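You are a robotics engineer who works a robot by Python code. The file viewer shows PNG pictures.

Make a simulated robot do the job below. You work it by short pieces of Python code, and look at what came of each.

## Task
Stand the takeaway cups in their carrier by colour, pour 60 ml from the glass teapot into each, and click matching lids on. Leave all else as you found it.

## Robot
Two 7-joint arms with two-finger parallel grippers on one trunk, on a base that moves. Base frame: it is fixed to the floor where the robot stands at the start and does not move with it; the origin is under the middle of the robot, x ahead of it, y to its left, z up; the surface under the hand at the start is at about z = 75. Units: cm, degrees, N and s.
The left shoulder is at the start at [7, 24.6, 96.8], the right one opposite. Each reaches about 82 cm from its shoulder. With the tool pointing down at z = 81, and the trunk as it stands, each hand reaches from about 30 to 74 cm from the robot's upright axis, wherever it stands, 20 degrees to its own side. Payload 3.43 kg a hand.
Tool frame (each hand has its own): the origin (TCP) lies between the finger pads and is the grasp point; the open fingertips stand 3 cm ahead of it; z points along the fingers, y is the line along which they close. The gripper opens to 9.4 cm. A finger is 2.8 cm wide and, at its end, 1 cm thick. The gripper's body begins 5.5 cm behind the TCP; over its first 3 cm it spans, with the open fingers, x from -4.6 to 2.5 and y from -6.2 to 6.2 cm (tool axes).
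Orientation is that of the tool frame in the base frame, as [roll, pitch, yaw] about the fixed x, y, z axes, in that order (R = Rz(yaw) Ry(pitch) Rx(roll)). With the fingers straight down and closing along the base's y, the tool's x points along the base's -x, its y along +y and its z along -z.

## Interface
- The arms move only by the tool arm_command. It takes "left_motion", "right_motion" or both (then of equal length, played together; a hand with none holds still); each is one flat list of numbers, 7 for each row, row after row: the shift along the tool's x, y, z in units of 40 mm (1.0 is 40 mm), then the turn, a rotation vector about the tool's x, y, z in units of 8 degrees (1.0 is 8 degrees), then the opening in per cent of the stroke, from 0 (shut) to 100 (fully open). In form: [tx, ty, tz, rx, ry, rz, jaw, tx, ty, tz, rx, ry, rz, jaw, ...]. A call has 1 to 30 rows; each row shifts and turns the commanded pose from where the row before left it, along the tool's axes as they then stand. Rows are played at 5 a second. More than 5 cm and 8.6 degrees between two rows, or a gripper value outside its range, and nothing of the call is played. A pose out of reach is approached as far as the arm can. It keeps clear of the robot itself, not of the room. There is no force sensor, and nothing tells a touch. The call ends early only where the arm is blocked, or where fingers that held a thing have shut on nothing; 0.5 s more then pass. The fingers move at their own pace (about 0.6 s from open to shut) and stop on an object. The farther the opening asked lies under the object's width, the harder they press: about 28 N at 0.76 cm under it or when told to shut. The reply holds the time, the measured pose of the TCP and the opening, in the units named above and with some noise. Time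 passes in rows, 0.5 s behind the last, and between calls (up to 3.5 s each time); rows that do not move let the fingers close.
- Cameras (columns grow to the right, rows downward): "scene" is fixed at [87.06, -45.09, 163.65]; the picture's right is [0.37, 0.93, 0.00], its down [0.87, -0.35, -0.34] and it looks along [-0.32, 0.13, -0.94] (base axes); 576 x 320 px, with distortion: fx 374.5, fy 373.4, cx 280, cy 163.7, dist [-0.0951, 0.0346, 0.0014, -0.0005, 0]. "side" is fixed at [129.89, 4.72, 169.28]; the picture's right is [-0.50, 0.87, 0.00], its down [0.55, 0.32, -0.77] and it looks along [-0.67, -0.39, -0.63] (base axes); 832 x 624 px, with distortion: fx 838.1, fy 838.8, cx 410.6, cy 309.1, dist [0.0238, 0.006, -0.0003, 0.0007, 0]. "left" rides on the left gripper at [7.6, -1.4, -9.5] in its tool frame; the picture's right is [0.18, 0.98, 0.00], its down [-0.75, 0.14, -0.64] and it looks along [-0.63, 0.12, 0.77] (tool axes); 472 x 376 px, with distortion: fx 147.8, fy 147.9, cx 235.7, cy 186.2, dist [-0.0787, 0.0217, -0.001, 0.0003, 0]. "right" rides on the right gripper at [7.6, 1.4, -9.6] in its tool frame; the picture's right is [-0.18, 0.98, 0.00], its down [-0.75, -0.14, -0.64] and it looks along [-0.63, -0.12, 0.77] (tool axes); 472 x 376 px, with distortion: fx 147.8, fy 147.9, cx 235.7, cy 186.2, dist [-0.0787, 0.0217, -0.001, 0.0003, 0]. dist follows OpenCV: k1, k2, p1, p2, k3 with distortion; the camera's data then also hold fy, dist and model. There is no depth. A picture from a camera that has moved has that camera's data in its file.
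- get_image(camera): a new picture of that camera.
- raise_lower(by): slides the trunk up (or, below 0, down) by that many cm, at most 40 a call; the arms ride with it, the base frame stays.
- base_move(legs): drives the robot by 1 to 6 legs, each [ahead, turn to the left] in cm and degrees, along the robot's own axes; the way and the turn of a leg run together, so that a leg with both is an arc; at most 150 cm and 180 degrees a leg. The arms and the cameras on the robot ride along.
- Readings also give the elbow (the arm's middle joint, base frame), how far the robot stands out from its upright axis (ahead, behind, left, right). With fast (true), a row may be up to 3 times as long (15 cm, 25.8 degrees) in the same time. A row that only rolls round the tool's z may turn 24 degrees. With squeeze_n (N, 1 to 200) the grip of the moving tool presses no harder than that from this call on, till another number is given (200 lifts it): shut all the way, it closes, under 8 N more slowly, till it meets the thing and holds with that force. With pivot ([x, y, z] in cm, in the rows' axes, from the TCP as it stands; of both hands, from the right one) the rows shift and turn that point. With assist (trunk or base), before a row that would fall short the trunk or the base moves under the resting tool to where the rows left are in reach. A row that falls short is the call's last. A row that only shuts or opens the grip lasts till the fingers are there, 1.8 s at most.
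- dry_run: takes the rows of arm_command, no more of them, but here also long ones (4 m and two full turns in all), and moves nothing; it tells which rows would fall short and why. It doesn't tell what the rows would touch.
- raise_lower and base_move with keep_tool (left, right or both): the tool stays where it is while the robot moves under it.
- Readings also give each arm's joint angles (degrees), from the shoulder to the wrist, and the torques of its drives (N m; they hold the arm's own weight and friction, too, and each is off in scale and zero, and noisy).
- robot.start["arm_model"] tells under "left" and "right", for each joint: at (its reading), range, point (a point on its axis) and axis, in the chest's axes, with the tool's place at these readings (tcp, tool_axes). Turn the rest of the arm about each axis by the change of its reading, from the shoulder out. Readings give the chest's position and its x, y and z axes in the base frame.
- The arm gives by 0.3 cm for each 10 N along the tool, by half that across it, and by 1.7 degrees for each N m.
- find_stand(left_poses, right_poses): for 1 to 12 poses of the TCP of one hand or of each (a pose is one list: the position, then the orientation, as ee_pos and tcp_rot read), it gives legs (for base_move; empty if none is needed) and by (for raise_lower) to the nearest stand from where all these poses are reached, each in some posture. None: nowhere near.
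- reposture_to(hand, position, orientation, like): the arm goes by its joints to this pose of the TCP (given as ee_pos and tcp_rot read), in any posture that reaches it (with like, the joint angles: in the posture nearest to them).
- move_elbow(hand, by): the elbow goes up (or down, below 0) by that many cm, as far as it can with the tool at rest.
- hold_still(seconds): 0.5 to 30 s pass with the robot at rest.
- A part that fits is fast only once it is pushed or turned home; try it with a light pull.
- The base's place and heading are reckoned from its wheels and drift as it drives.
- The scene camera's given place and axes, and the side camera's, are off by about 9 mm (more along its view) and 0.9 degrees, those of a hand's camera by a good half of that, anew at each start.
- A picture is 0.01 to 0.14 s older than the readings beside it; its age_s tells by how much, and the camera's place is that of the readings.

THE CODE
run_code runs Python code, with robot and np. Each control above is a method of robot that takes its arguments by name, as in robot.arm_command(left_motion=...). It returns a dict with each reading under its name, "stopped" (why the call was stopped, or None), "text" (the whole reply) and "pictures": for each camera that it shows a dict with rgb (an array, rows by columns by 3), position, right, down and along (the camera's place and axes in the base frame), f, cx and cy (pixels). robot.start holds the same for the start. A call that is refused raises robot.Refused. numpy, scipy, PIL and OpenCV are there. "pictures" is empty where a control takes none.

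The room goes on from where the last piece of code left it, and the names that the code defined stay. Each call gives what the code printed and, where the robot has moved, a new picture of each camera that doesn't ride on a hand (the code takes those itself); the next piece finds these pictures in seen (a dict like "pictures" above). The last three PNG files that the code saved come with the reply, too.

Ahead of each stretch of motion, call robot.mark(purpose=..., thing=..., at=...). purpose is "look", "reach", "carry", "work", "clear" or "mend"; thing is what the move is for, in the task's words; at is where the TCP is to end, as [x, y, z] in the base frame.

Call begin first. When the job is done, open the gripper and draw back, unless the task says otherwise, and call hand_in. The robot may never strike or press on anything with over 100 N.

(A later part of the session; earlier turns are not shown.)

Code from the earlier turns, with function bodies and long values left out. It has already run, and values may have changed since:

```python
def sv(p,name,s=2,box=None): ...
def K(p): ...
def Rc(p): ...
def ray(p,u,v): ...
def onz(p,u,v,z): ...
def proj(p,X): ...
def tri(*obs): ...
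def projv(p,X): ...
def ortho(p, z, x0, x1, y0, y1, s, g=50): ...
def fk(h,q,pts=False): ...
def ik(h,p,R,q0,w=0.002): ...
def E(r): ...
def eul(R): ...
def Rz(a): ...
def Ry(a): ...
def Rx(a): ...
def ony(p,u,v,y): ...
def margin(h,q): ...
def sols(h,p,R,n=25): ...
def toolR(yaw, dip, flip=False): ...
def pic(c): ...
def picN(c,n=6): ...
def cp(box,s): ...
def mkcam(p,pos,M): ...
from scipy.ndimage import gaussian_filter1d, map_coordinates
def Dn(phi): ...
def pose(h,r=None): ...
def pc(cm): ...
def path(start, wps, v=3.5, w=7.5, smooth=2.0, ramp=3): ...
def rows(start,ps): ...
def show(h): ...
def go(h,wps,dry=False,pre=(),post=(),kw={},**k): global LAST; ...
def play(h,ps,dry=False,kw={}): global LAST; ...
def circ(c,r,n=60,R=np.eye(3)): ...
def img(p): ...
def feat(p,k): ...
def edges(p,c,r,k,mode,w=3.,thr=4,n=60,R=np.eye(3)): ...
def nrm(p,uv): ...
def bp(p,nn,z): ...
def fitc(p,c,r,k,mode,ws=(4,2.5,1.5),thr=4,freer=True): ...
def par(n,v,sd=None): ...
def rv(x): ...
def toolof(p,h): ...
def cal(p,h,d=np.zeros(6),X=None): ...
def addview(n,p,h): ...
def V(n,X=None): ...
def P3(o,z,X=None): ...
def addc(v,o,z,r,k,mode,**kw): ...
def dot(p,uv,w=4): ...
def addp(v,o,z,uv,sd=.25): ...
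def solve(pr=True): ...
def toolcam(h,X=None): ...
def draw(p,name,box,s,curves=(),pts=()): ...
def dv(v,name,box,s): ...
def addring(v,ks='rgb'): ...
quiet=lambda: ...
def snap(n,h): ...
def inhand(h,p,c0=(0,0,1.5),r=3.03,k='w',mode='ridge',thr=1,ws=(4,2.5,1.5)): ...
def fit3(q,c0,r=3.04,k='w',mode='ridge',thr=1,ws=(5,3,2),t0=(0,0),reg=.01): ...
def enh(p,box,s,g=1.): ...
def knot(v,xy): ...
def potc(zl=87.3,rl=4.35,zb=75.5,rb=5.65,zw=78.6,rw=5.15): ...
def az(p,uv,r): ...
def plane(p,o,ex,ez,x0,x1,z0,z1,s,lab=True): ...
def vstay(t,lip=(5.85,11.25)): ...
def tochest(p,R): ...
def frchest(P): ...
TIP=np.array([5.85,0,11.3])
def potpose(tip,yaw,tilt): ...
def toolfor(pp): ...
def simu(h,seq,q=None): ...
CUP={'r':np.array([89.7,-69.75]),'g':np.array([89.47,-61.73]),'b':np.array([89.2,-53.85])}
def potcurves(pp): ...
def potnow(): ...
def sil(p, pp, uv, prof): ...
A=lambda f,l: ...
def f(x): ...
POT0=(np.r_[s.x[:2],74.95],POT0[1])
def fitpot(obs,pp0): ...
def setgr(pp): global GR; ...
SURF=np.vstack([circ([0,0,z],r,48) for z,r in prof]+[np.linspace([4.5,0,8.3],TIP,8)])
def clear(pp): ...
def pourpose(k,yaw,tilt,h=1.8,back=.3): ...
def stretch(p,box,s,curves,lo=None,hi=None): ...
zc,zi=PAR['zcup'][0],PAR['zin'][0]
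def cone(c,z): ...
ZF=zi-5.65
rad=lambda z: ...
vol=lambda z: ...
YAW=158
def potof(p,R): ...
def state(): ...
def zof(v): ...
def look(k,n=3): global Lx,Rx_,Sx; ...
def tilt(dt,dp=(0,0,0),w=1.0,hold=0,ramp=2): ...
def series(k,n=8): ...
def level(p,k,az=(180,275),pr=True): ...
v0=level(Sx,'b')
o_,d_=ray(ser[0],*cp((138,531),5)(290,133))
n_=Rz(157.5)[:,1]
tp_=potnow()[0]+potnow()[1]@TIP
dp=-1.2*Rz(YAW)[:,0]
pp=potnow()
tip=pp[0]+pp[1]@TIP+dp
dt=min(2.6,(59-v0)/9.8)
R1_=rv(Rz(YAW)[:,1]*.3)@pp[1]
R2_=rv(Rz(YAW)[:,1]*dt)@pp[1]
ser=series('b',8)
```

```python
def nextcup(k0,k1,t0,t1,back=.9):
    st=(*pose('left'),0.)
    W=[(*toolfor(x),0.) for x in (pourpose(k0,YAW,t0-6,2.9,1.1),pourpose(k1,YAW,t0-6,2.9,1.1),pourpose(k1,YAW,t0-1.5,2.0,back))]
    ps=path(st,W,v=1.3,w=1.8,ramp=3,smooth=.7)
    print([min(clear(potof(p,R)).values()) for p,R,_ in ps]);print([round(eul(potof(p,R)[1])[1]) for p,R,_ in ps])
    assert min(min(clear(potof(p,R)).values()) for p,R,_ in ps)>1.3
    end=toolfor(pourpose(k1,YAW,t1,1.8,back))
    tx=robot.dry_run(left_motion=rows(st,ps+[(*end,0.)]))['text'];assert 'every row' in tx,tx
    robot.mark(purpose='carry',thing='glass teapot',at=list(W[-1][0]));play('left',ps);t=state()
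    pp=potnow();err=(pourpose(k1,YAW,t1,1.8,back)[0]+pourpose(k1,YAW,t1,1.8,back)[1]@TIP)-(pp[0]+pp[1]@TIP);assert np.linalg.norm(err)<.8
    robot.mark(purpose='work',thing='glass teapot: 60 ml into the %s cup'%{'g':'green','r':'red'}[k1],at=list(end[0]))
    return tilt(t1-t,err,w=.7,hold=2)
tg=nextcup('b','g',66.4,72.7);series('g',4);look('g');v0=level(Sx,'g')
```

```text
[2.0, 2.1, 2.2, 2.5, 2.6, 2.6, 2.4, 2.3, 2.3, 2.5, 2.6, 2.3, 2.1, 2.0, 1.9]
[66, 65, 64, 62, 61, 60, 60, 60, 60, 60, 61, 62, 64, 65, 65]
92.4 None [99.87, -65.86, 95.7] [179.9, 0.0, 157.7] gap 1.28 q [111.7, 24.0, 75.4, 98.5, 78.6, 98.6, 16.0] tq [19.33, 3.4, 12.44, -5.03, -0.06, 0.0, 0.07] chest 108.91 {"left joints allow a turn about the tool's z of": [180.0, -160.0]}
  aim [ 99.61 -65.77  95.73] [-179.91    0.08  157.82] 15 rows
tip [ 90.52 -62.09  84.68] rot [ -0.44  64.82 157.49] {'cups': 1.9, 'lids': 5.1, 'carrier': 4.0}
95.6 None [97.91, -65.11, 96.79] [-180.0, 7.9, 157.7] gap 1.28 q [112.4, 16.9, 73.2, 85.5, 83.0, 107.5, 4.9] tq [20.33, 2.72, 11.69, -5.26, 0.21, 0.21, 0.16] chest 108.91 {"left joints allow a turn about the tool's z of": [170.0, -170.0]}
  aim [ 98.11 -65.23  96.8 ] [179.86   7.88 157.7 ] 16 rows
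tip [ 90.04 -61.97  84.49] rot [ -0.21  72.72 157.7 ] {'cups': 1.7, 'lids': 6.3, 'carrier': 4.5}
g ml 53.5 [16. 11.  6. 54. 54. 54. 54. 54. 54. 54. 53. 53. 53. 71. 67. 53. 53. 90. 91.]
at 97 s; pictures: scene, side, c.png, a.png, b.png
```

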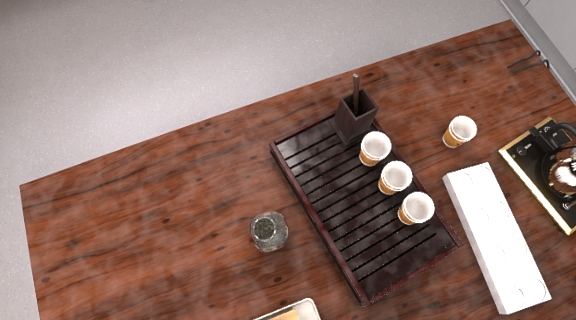

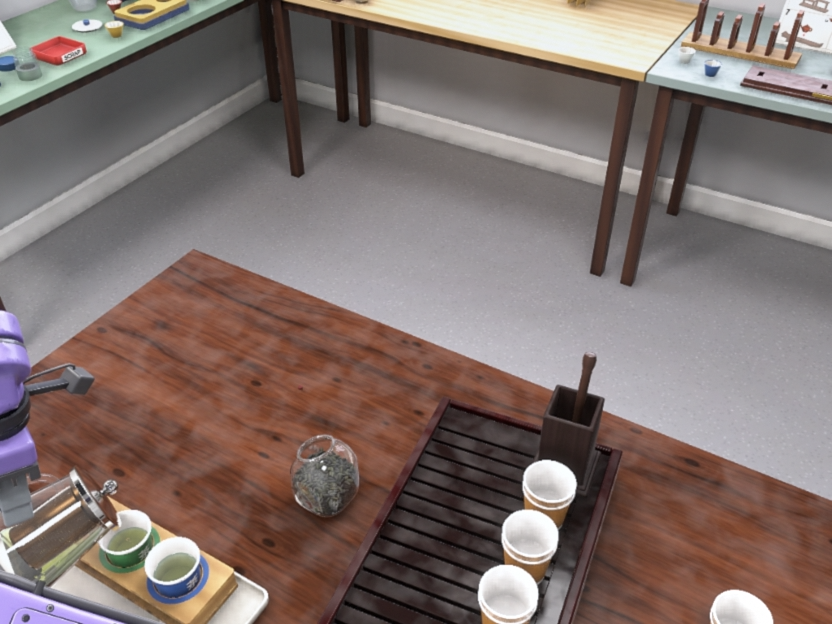

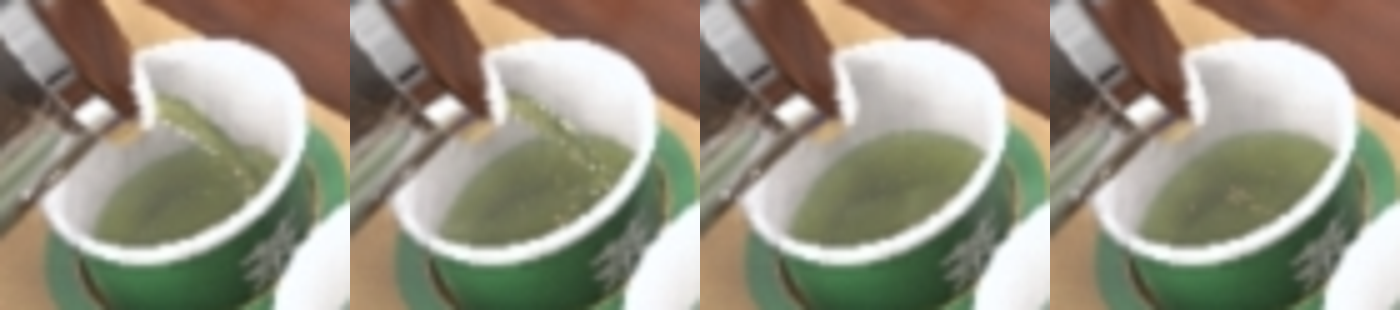

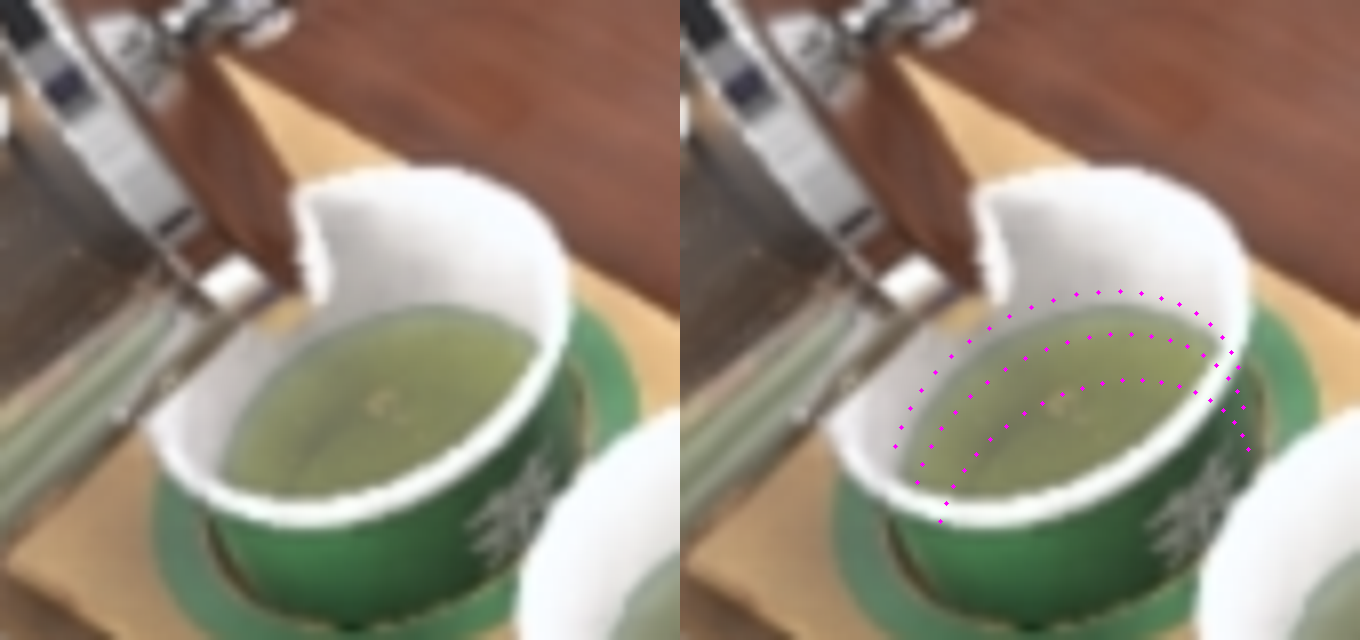

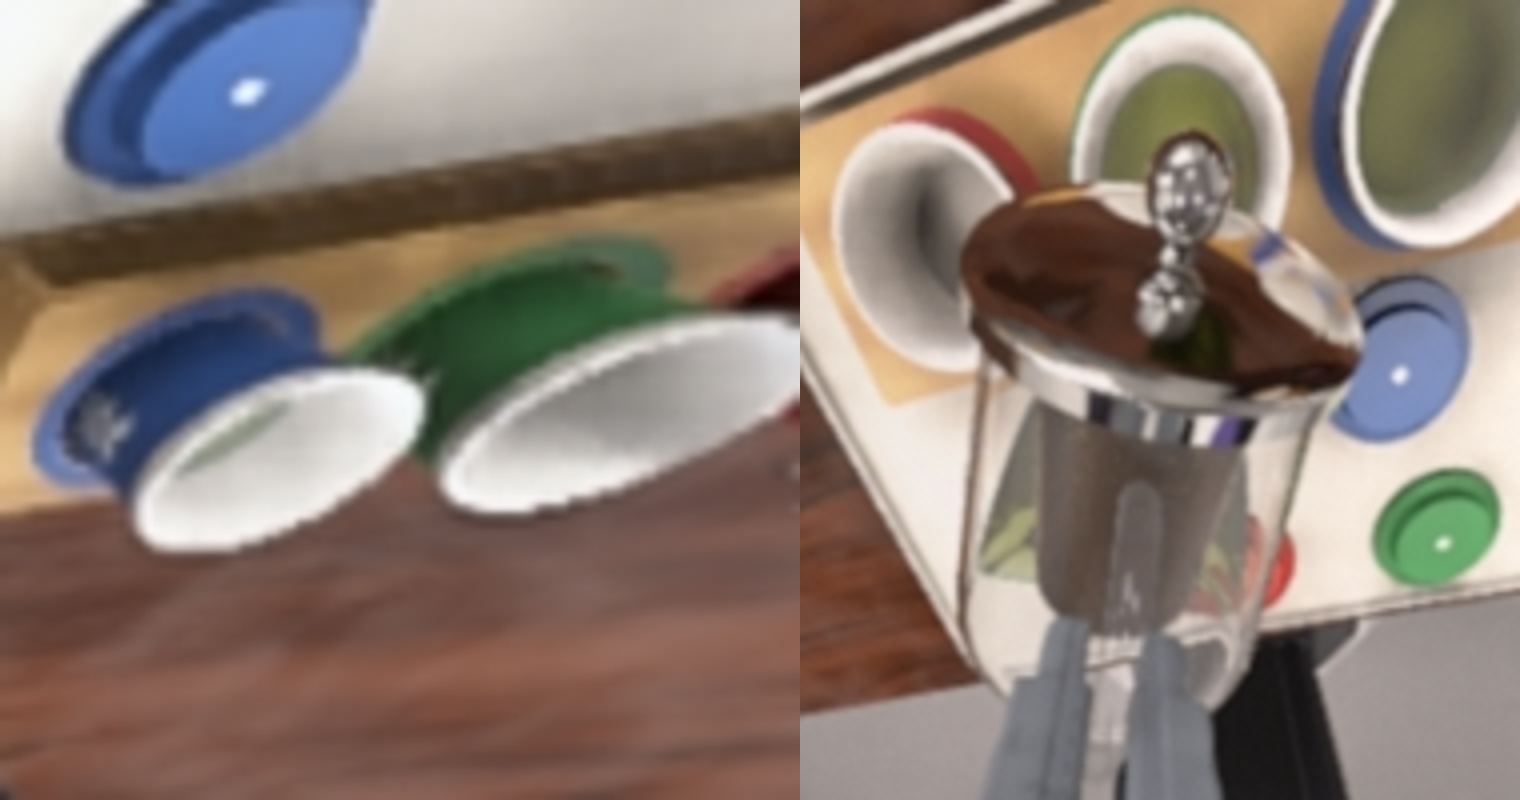

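```python
look('g');v0=level(Sx,'g',(195,245))
tg=tilt((60.5-v0)/7.9,hold=4,ramp=1);look('g',4);look('g',4);level(Sx,'g',(195,245));level(Sx,'b',(195,245))
```

```text
g ml 53.5 [54. 54. 54. 54. 54. 54. 54. 53. 53. 53.]
98.5 None [97.79, -65.08, 97.0] [179.9, 8.9, 157.9] gap 1.28 q [112.5, 16.0, 72.9, 83.8, 83.5, 108.8, 3.4] tq [20.35, 2.85, 11.27, -5.68, 0.17, 0.25, 0.04] chest 108.91 {"left joints allow a turn about the tool's z of": [170.0, -170.0]}
  aim [ 97.73 -65.04  96.92] [180.     8.78 157.7 ] 6 rows
tip [ 90.11 -62.03  84.55] rot [ -0.56  73.72 157.57] {'cups': 1.8, 'lids': 6.4, 'carrier': 4.8}
g ml 61.7 [61. 62. 61. 61. 62. 62. 62. 62. 63. 62.]
b ml 61.7 [62. 62. 62. 62. 62. 62. 62. 60. 60. 62.]
at 99 s; pictures: scene, side, a.png, b.png
```

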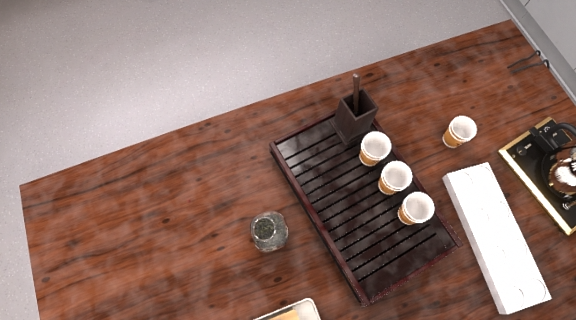

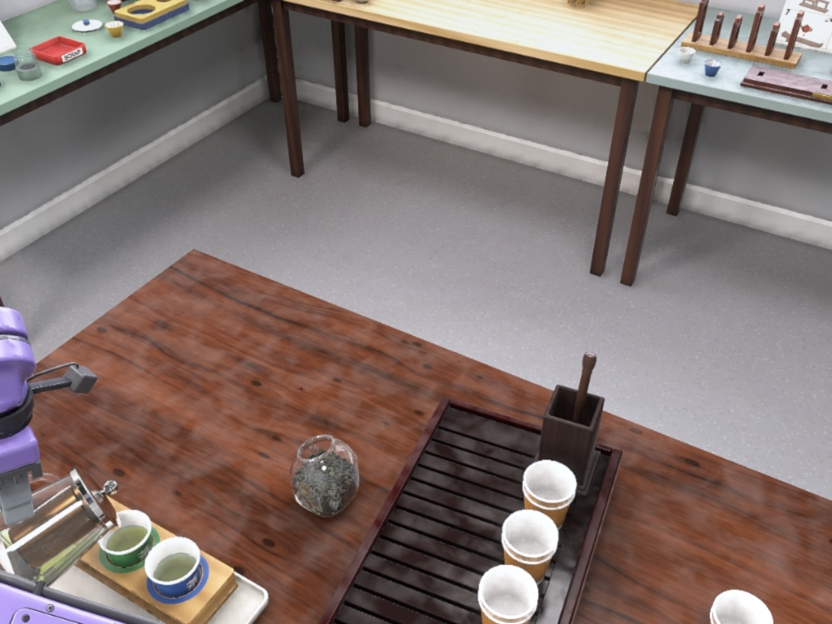

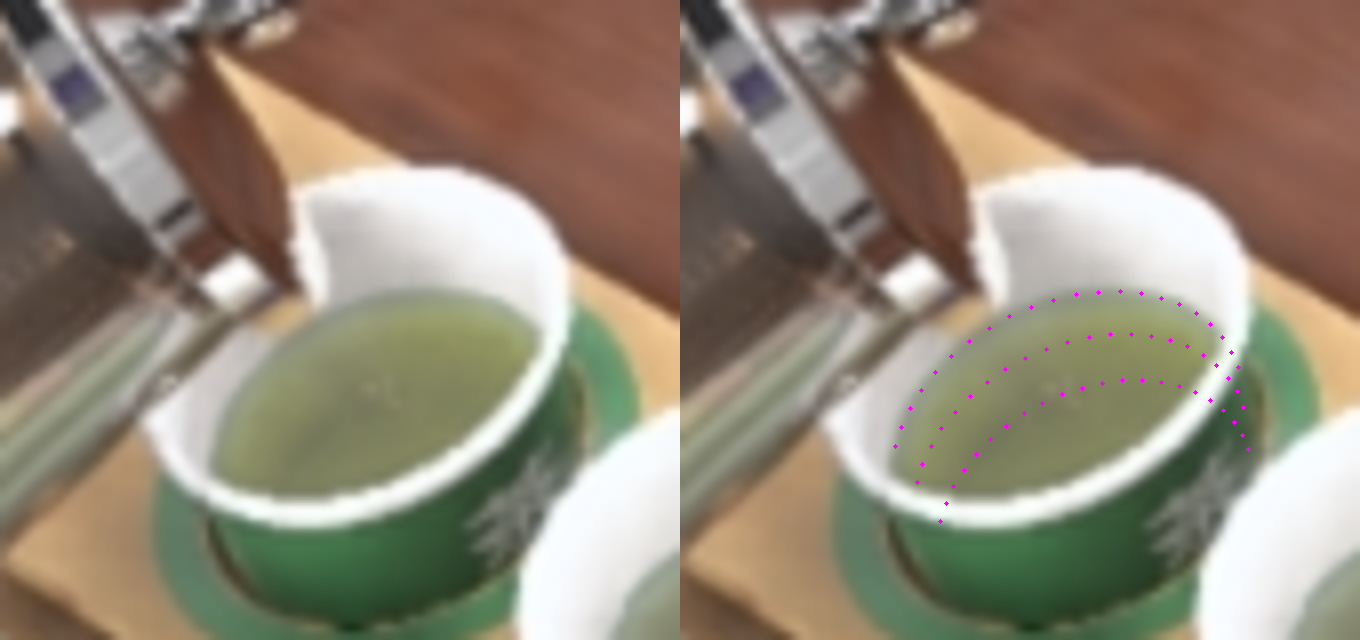

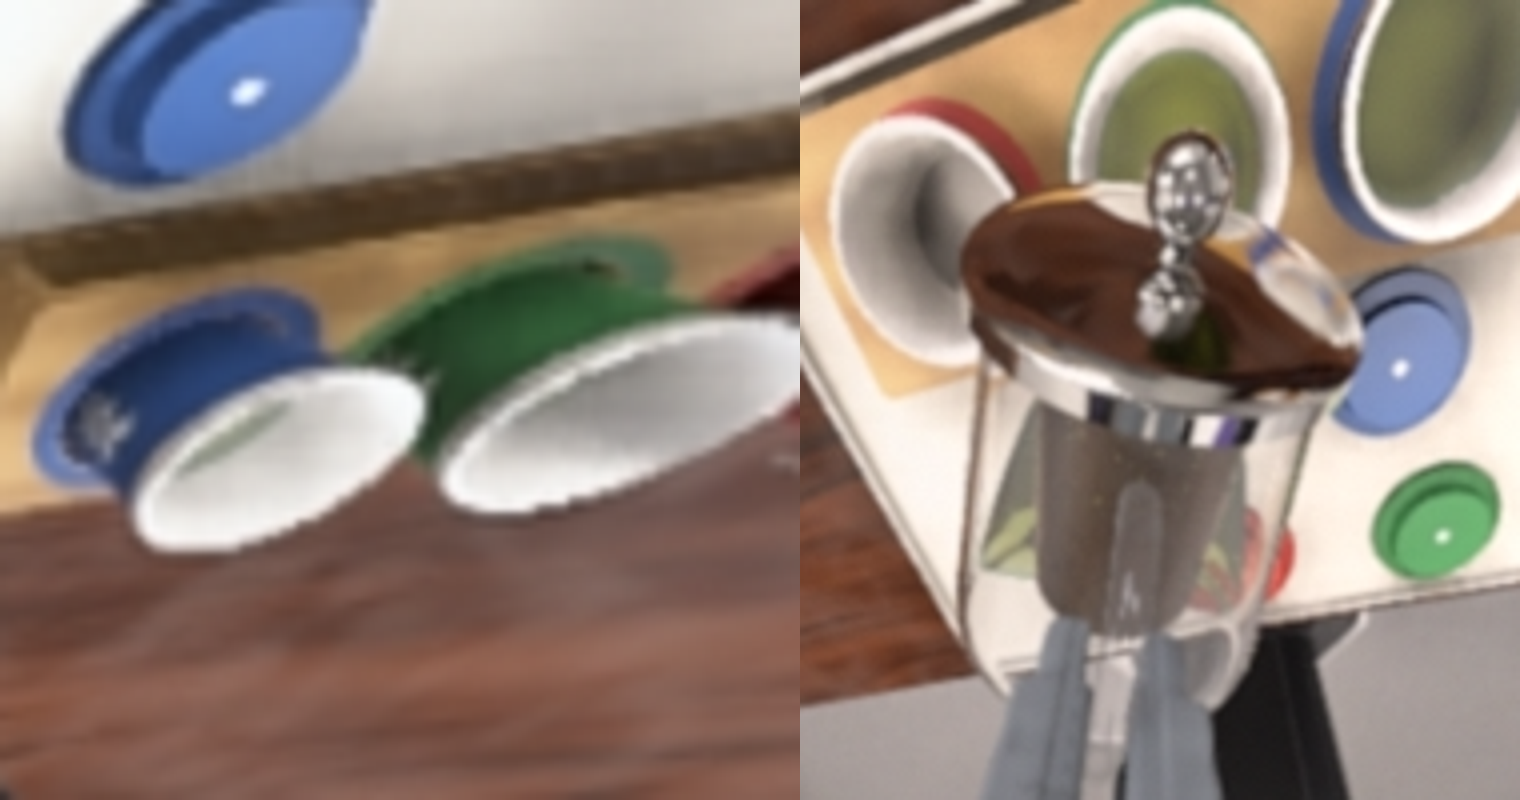

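```python
tr=nextcup('g','r',73.7,81.6,back=.7);series('r',4);look('r');look('r');v0=level(Sx,'r',(195,245))
```

```text
[1.8, 2.0, 2.2, 2.5, 2.8, 2.8, 2.8, 2.9, 2.8, 2.8, 2.8, 2.7, 2.4, 2.2, 2.0, 1.9]
[73, 73, 71, 70, 68, 68, 68, 68, 68, 68, 68, 68, 70, 71, 72, 72]
102.4 None [98.09, -73.32, 96.92] [-179.7, 7.3, 157.8] gap 1.28 q [115.5, 30.3, 69.9, 95.0, 81.2, 106.9, 0.6] tq [19.08, 0.59, 11.47, -5.59, -0.02, 0.25, 0.04] chest 108.91 {"left joints allow a turn about the tool's z of": [170.0, -170.0]}
  aim [ 98.29 -73.15  96.92] [-179.94    7.38  157.81] 16 rows
tip [ 90.07 -70.2   84.71] rot [  0.76  72.12 158.68] {'cups': 2.0, 'lids': 9.9, 'carrier': 4.5}
106.0 None [96.39, -72.26, 97.98] [-179.6, 16.8, 157.8] gap 1.28 q [115.9, 20.2, 65.9, 80.2, 84.2, 118.4, -11.8] tq [20.66, 2.62, 10.6, -5.99, 0.41, 0.47, 0.06] chest 108.91 {"left joints allow a turn about the tool's z of": [160.0, -180.0]}
  aim [ 96.35 -72.32  97.96] [-179.73   16.78  157.79] 18 rows
tip [ 90.34 -69.96  84.52] rot [  2.42  81.61 160.28] {'cups': 1.8, 'lids': 10.7, 'carrier': 5.3}
r ml 55.2 [11.  7.  6. 55. 56. 56. 56. 55. 55. 55.]
at 107 s; pictures: scene, side, c.png, a.png, b.png
```

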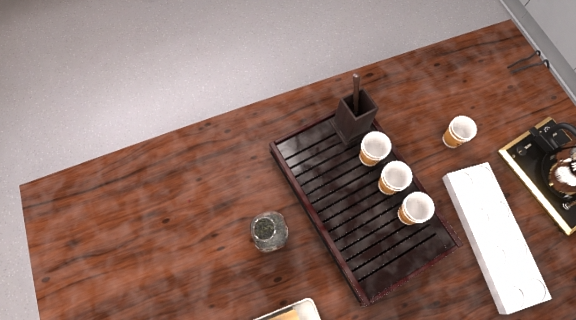

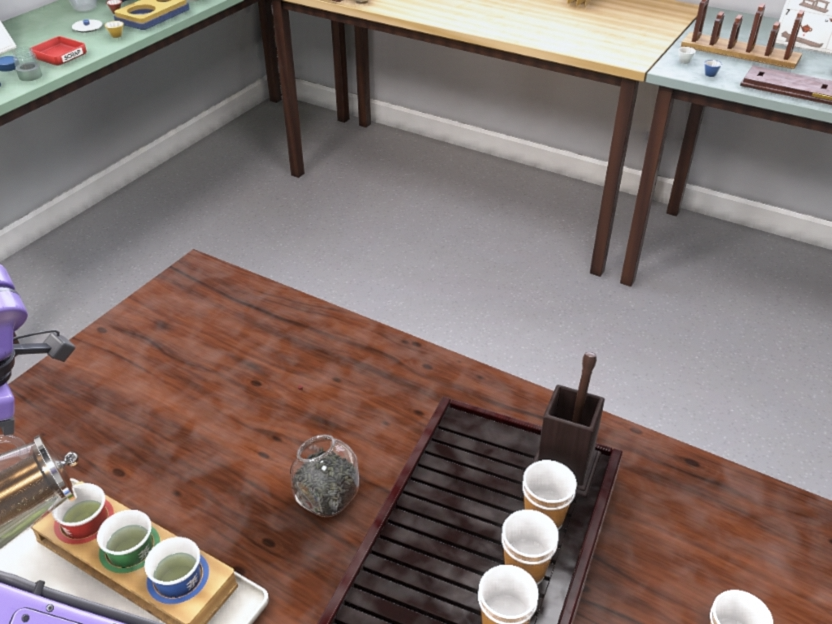

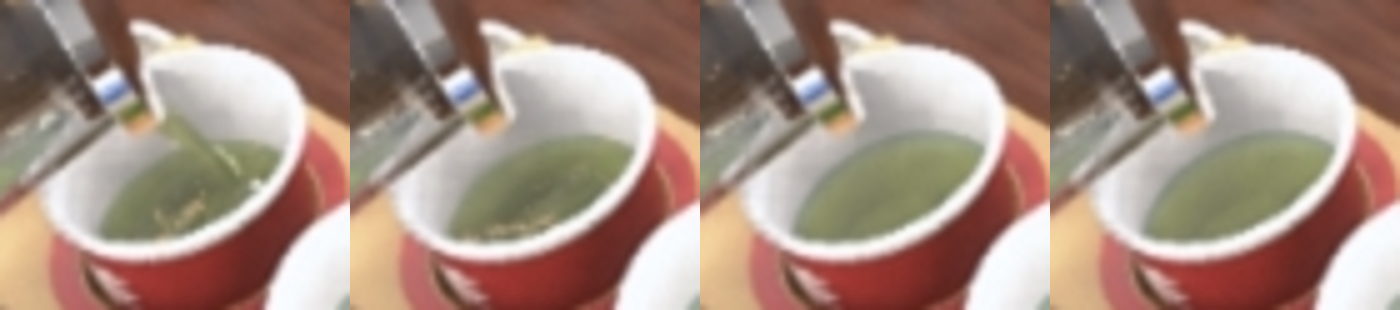

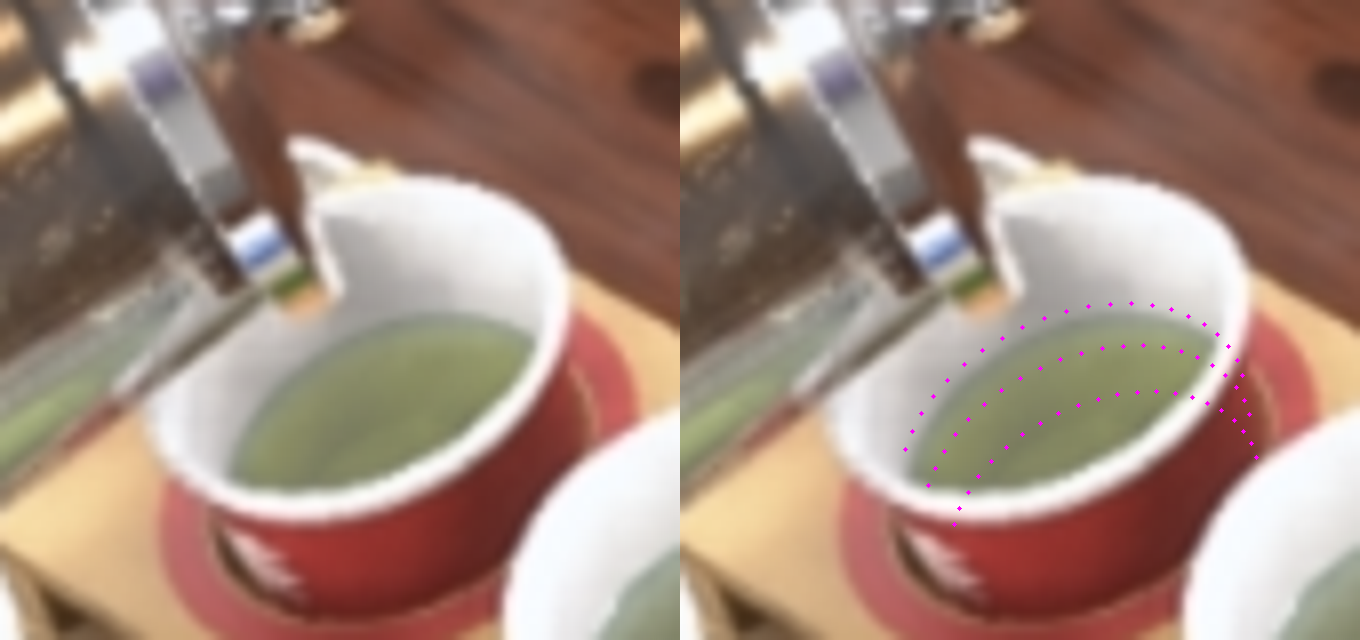

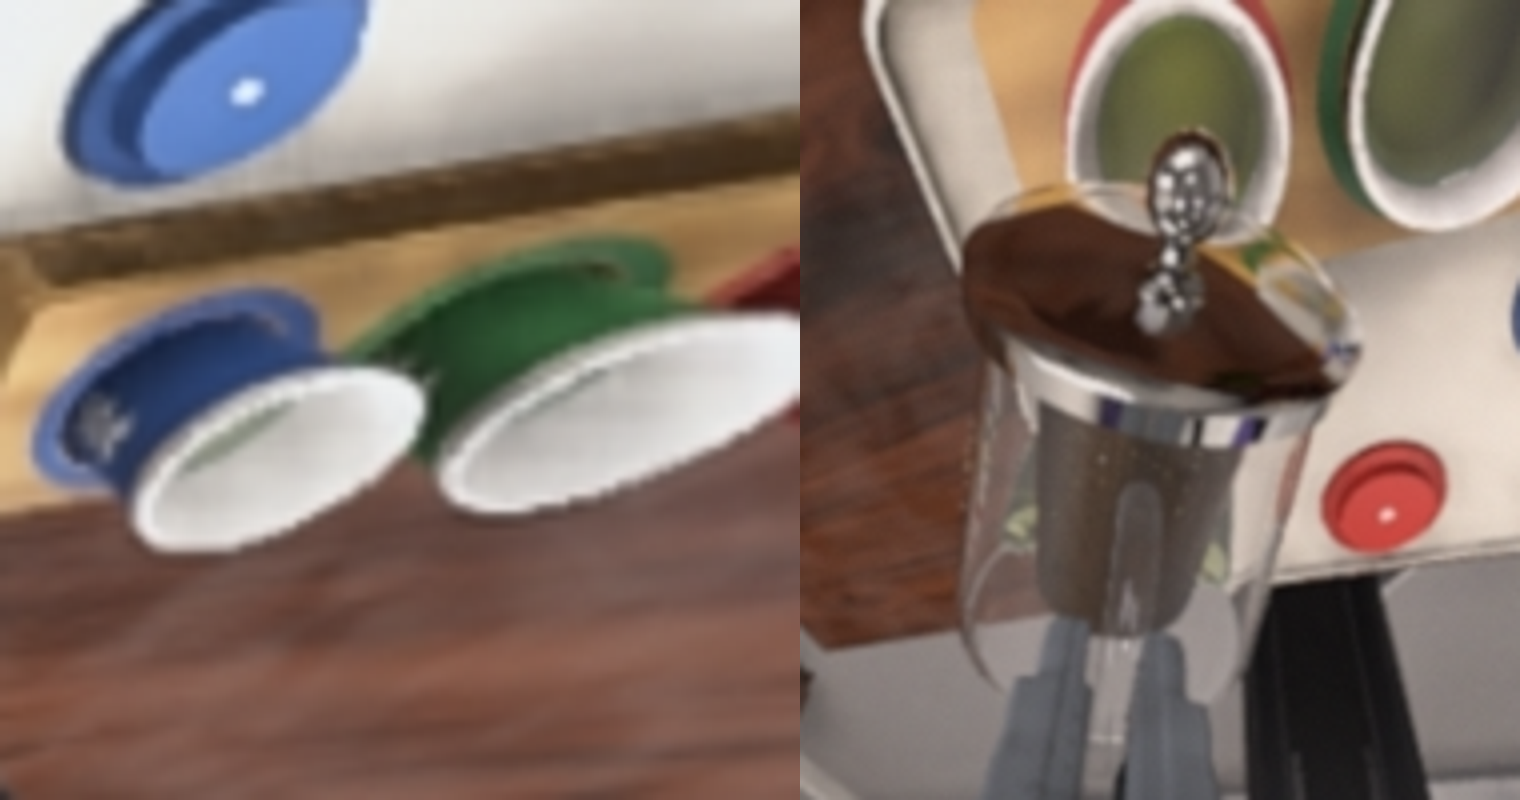

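```python
tr=tilt(.85,hold=4,ramp=1);look('r',4);look('r',4)
for k in 'rgb': level(Sx,k,(210,255))
# how near the wrist comes to the cups when the pot is set down
for t in (0,6,10,15,20):
    R=POT0[1]@Ry(t);piv=np.array([4.82,0,0]);pp=(POT0[0]+POT0[1]@piv-R@piv,R);p_,R_=toolfor(pp)
    q,e=ik('left',*tochest(p_,R_),[82.9,-5.2,70.6,37.7,46.3,50.2,49.9]);print(t,p_,q.round(0),round(e,2),frchest(fk('left',q,True)[2][3:]).round(1).tolist())
```

```text
108.2 None [96.28, -72.11, 97.98] [-179.8, 17.6, 157.7] gap 1.28 q [115.9, 19.3, 65.5, 78.6, 84.5, 119.5, -13.3] tq [20.93, 3.42, 10.42, -6.03, 0.37, 0.44, 0.06] chest 108.91 {"left joints allow a turn about the tool's z of": [150.0, -190.0]}
  aim [ 96.2  -72.18  98.07] [-179.6    17.65  157.8 ] 6 rows
tip [ 90.42 -69.84  84.43] rot [  1.23  82.42 159.07] {'cups': 1.7, 'lids': 10.7, 'carrier': 5.2}
r ml 60.0 [60. 60. 60. 60. 60. 60. 60. 59. 59.]
g ml 62.1 [62. 62. 62. 63. 63. 63. 63. 62. 62.]
b ml 61.7 [62. 62. 62. 62. 60. 60. 62. 62. 62.]
0 [ 71.61 -62.3   81.81] [80. -1. 66. 48.  8. 49. 85.] 0.0 [[111.7, -83.3, 103.0], [102.8, -77.9, 99.1], [88.8, -62.5, 89.9], [83.8, -62.4, 87.6]]
6 [ 70.82 -62.29  83.16] [83. -3. 67. 44. 23. 47. 73.] 0.0 [[111.6, -82.5, 104.2], [102.3, -77.4, 101.0], [87.1, -62.5, 93.0], [82.4, -62.4, 90.1]]
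10 [ 70.22 -62.28  84.01] [84. -5. 68. 40. 34. 46. 63.] 0.0 [[111.6, -81.5, 104.8], [101.9, -76.8, 102.1], [85.8, -62.5, 94.9], [81.3, -62.4, 91.8]]
15 [ 69.38 -62.27  85.  ] [ 83. -10.  72.  29.  47.  47.  47.] 0.0 [[112.1, -79.1, 104.7], [101.8, -75.3, 102.7], [83.9, -62.4, 97.3], [79.7, -62.4, 93.7]]
20 [ 68.46 -62.25  85.92] [ 82. -18.  78.  11.  58.  49.  27.] 0.71 [[113.4, -75.0, 104.5], [102.6, -72.9, 103.1], [82.6, -62.7, 99.4], [78.7, -62.7, 95.5]]
at 108 s; pictures: scene, side, a.png, b.png
```

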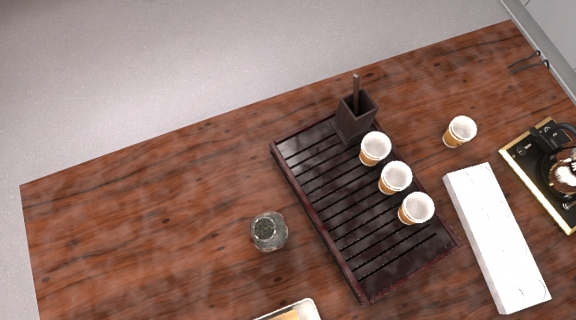

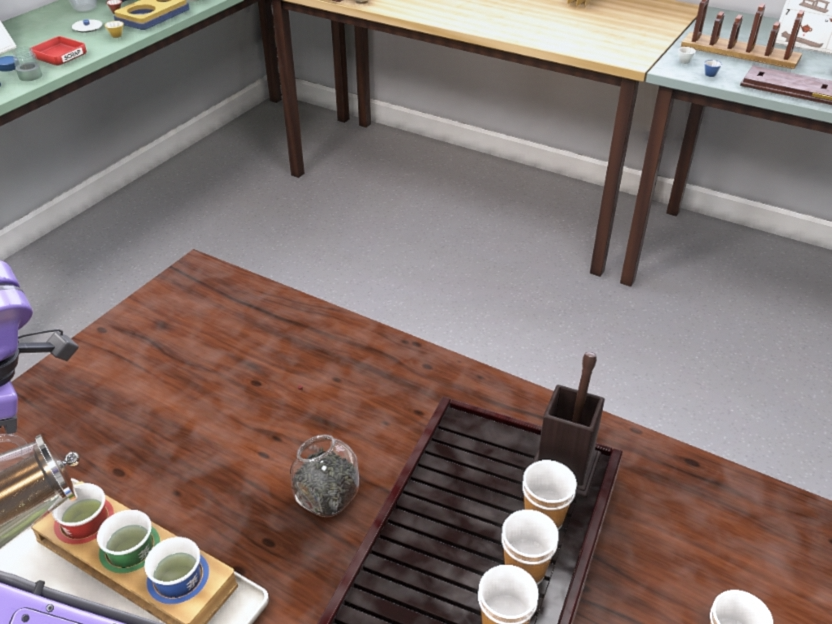

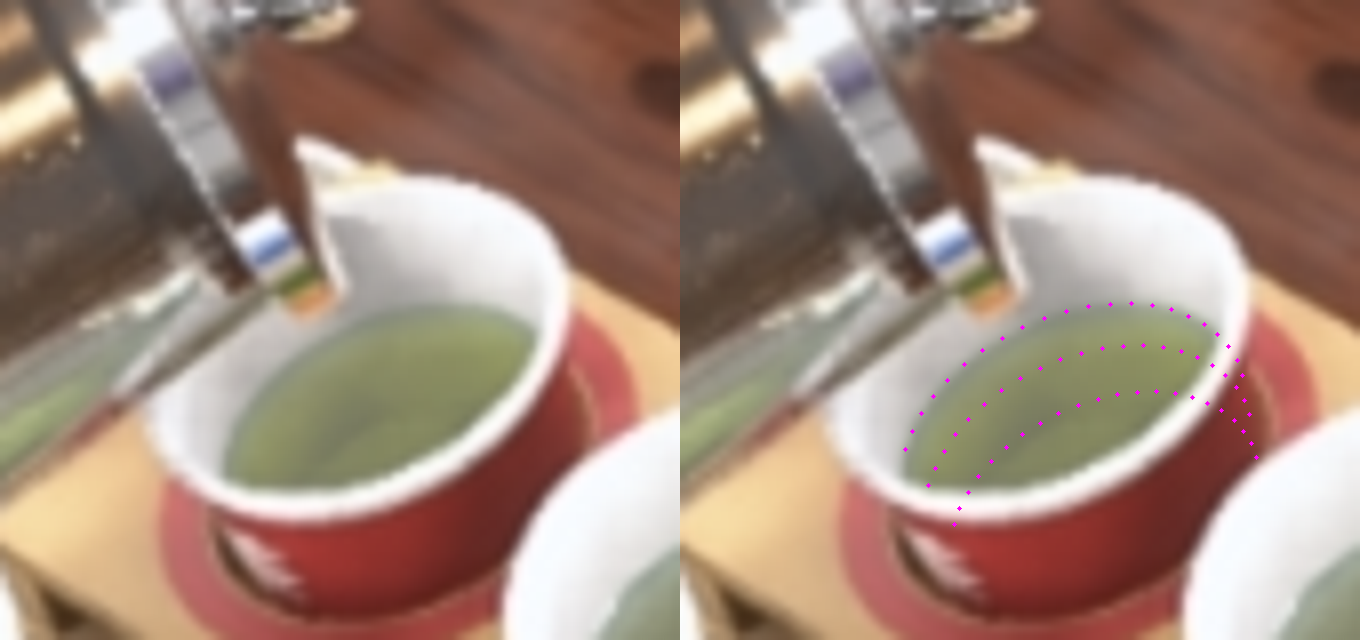

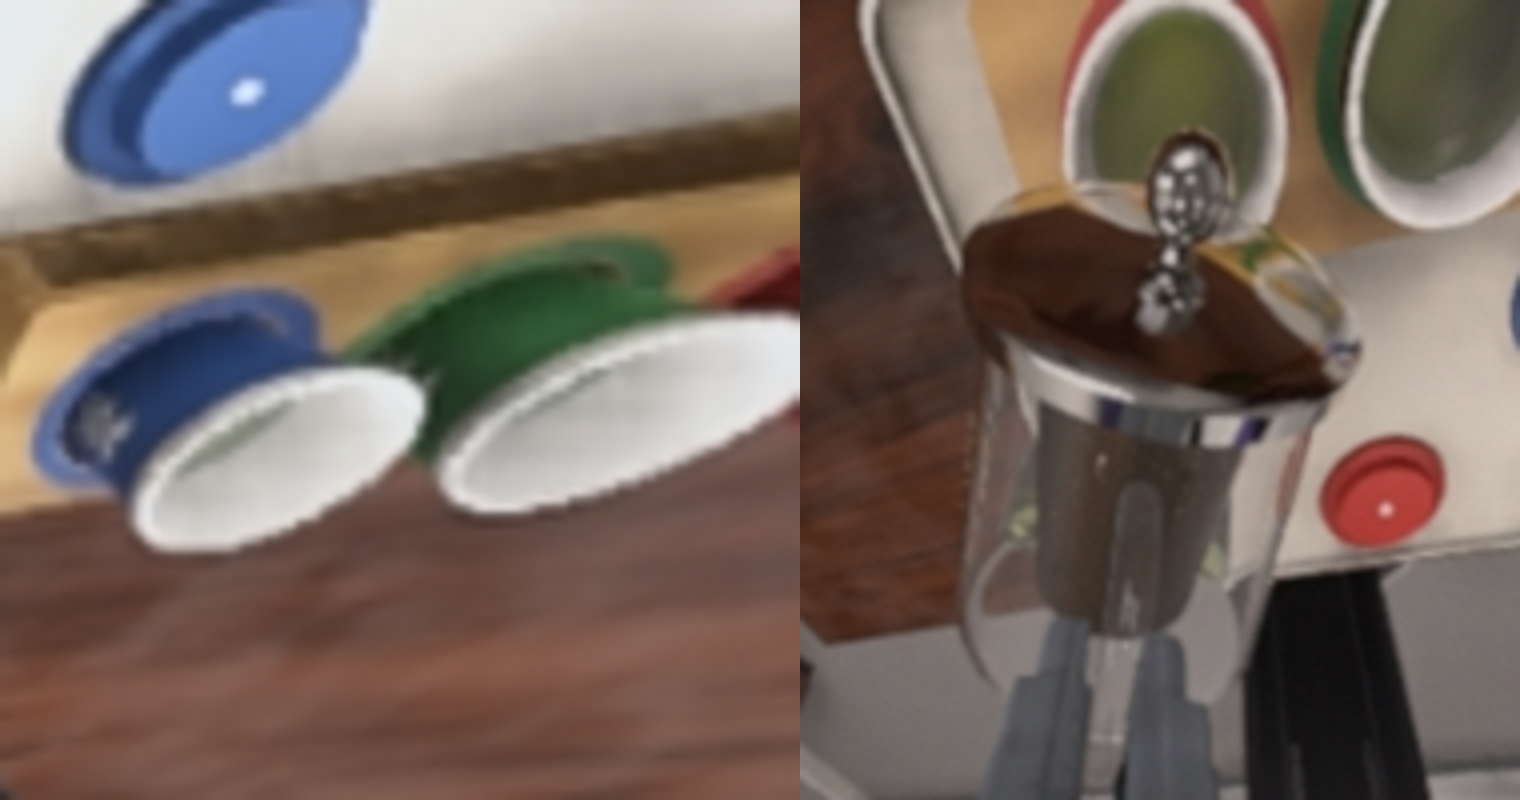

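```python
Rset=toolR(179.3,43,True);pset=np.array([72.2,-62.37,81.8])
W=[toolfor(pourpose('r',YAW,72,3.2,.7)),toolfor(pourpose('r',162,50,11.5,-2)),toolfor((np.array([80,-66,88.8]),Rz(172)@Ry(32))),(pset+[.5,0,11],toolR(179,46,True)),(pset+[0,0,4.6],Rset)]
ps=go('left',W,dry=True,v=2.4,w=4,ramp=4,smooth=2.2)
print([min(clear(potof(p,R)).values()) for p,R,_ in ps]);print([round((potof(p,R)[0]+SURF@potof(p,R)[1].T)[:,2].min(),1) for p,R,_ in ps])
assert min(min(clear(potof(p,R)).values()) for p,R,_ in ps)>1.5
robot.mark(purpose='carry',thing='glass teapot',at=list(pset))
go('left',W,v=2.4,w=4,ramp=4,smooth=2.2);state()
S8=cal(picN('side',3),'side');draw(S8,'b.png',(0,310,380,624),3.5,potcurves(potnow()));draw(cal(pic('left'),'left'),'a.png',(100,0,380,280),3,potcurves(potnow()));
```

```text
28 rows every row is in reach
[1.7, 1.9, 2.3, 2.9, 3.8, 4.3, 4.8, 5.1, 5.2, 5.1, 4.7, 4.4, 4.2, 4.2, 5.1, 6.0, 7.1, 8.0, 8.7, 9.5, 10.7, 12.0, 13.4, 13.7, 13.7, 13.7, 13.7, 13.7]
[np.float64(83.3), np.float64(83.2), np.float64(83.1), np.float64(83.1), np.float64(83.4), np.float64(84.0), np.float64(84.7), np.float64(85.5), np.float64(86.3), np.float64(87.0), np.float64(87.3), np.float64(87.2), np.float64(87.0), np.float64(86.8), np.float64(86.6), np.float64(86.5), np.float64(86.3), np.float64(85.9), np.float64(85.3), np.float64(84.5), np.float64(83.6), np.float64(82.8), np.float64(81.7), np.float64(80.1), np.float64(78.3), np.float64(77.0), np.float64(76.2), np.float64(75.9)]
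114.8 None [72.29, -62.67, 86.27] [179.8, -46.7, 179.6] gap 1.28 q [89.2, -0.2, 70.5, 48.5, 43.9, 54.9, 52.9] tq [24.38, 0.07, 8.79, -4.25, -1.56, -0.71, 0.07] chest 108.91 {"left joints allow a turn about the tool's z of": [230.0, -150.0]}
  aim [ 72.2  -62.37  86.4 ] [180.  -47.  179.3] 28 rows
tip [ 57.35 -62.61  86.05] rot [ -0.35  18.12 179.41] {'cups': 14.8, 'lids': 24.5, 'carrier': 13.6}
at 115 s; pictures: scene, side, b.png, a.png
```

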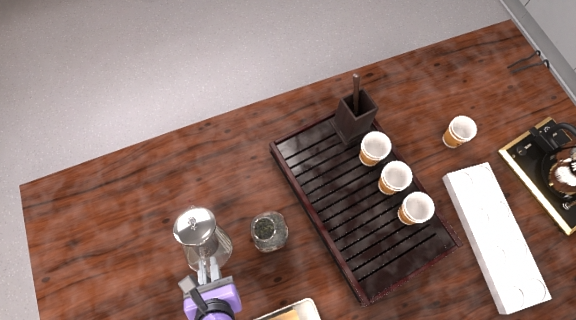

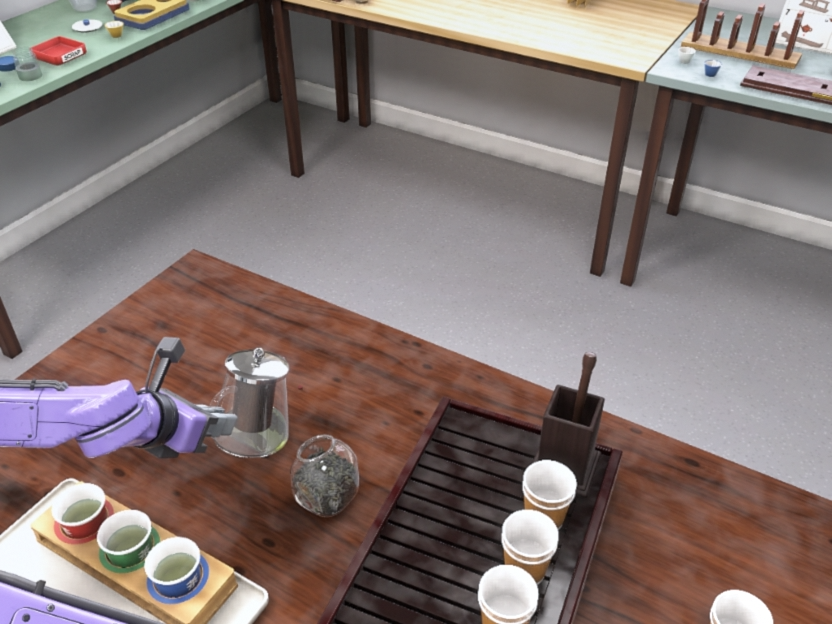

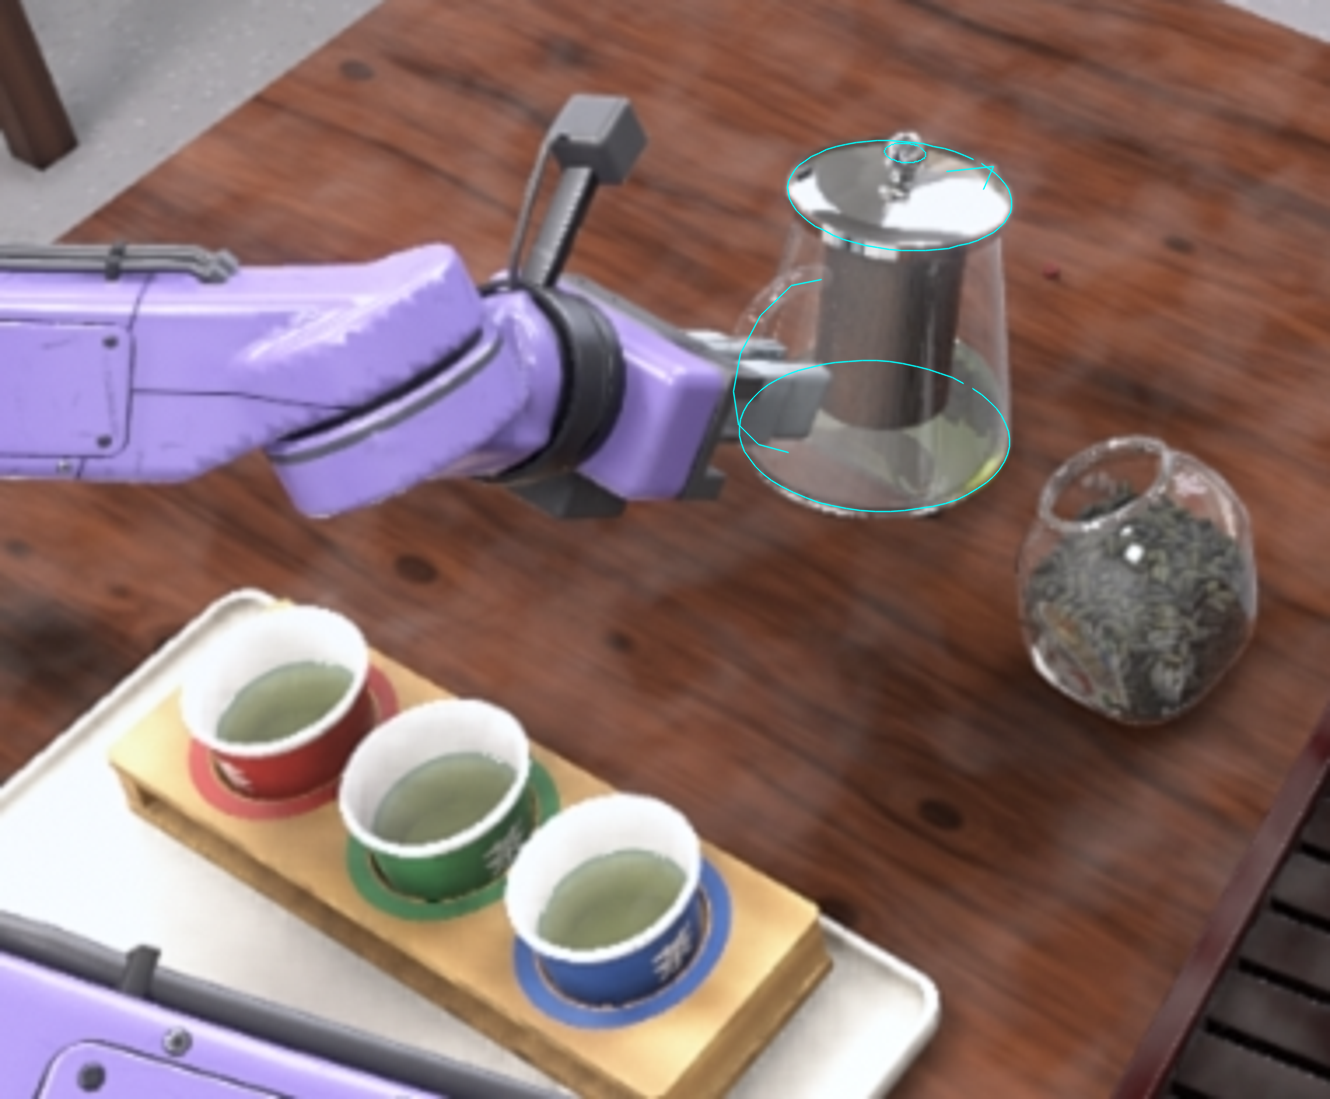

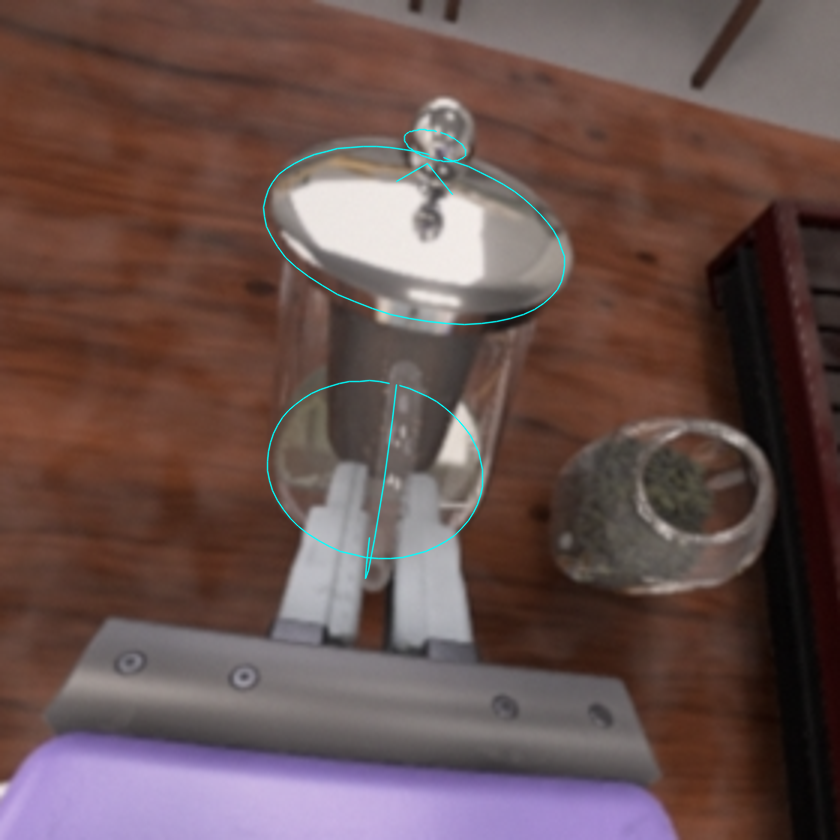

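```python
W=[([70.5,-62.4,85.7],Rset),([72.2,-62.4,83.7],),([73.3,-62.4,81.8],)]
go('left',W,dry=True,v=.7,ramp=2,smooth=.3)
go('left',W,v=.7,ramp=2,smooth=.3,post=[0])
ppE=(np.array([pose('left')[0][0]-9.0,-62.28,74.95]),POT0[1])
S8=cal(picN('side',3),'side');draw(S8,'b.png',(0,310,380,624),3.5,potcurves(ppE));draw(cal(pic('left'),'left'),'a.png',(100,0,380,280),3,potcurves(ppE));
```

```text
12 rows every row is in reach
117.6 None [73.41, -62.32, 82.09] [-179.5, -48.1, 178.9] gap 1.26 q [85.5, -0.9, 67.7, 49.0, 38.1, 52.4, 60.6] tq [21.34, 1.55, 7.13, -3.76, -0.91, -0.25, 0.12] chest 108.83 {"left joints allow a turn about the tool's z of": [240.0, -150.0]}
  aim [ 73.3 -62.4  81.8] [180.  -47.  179.3] 13 rows
at 118 s; pictures: scene, side, b.png, a.png
```

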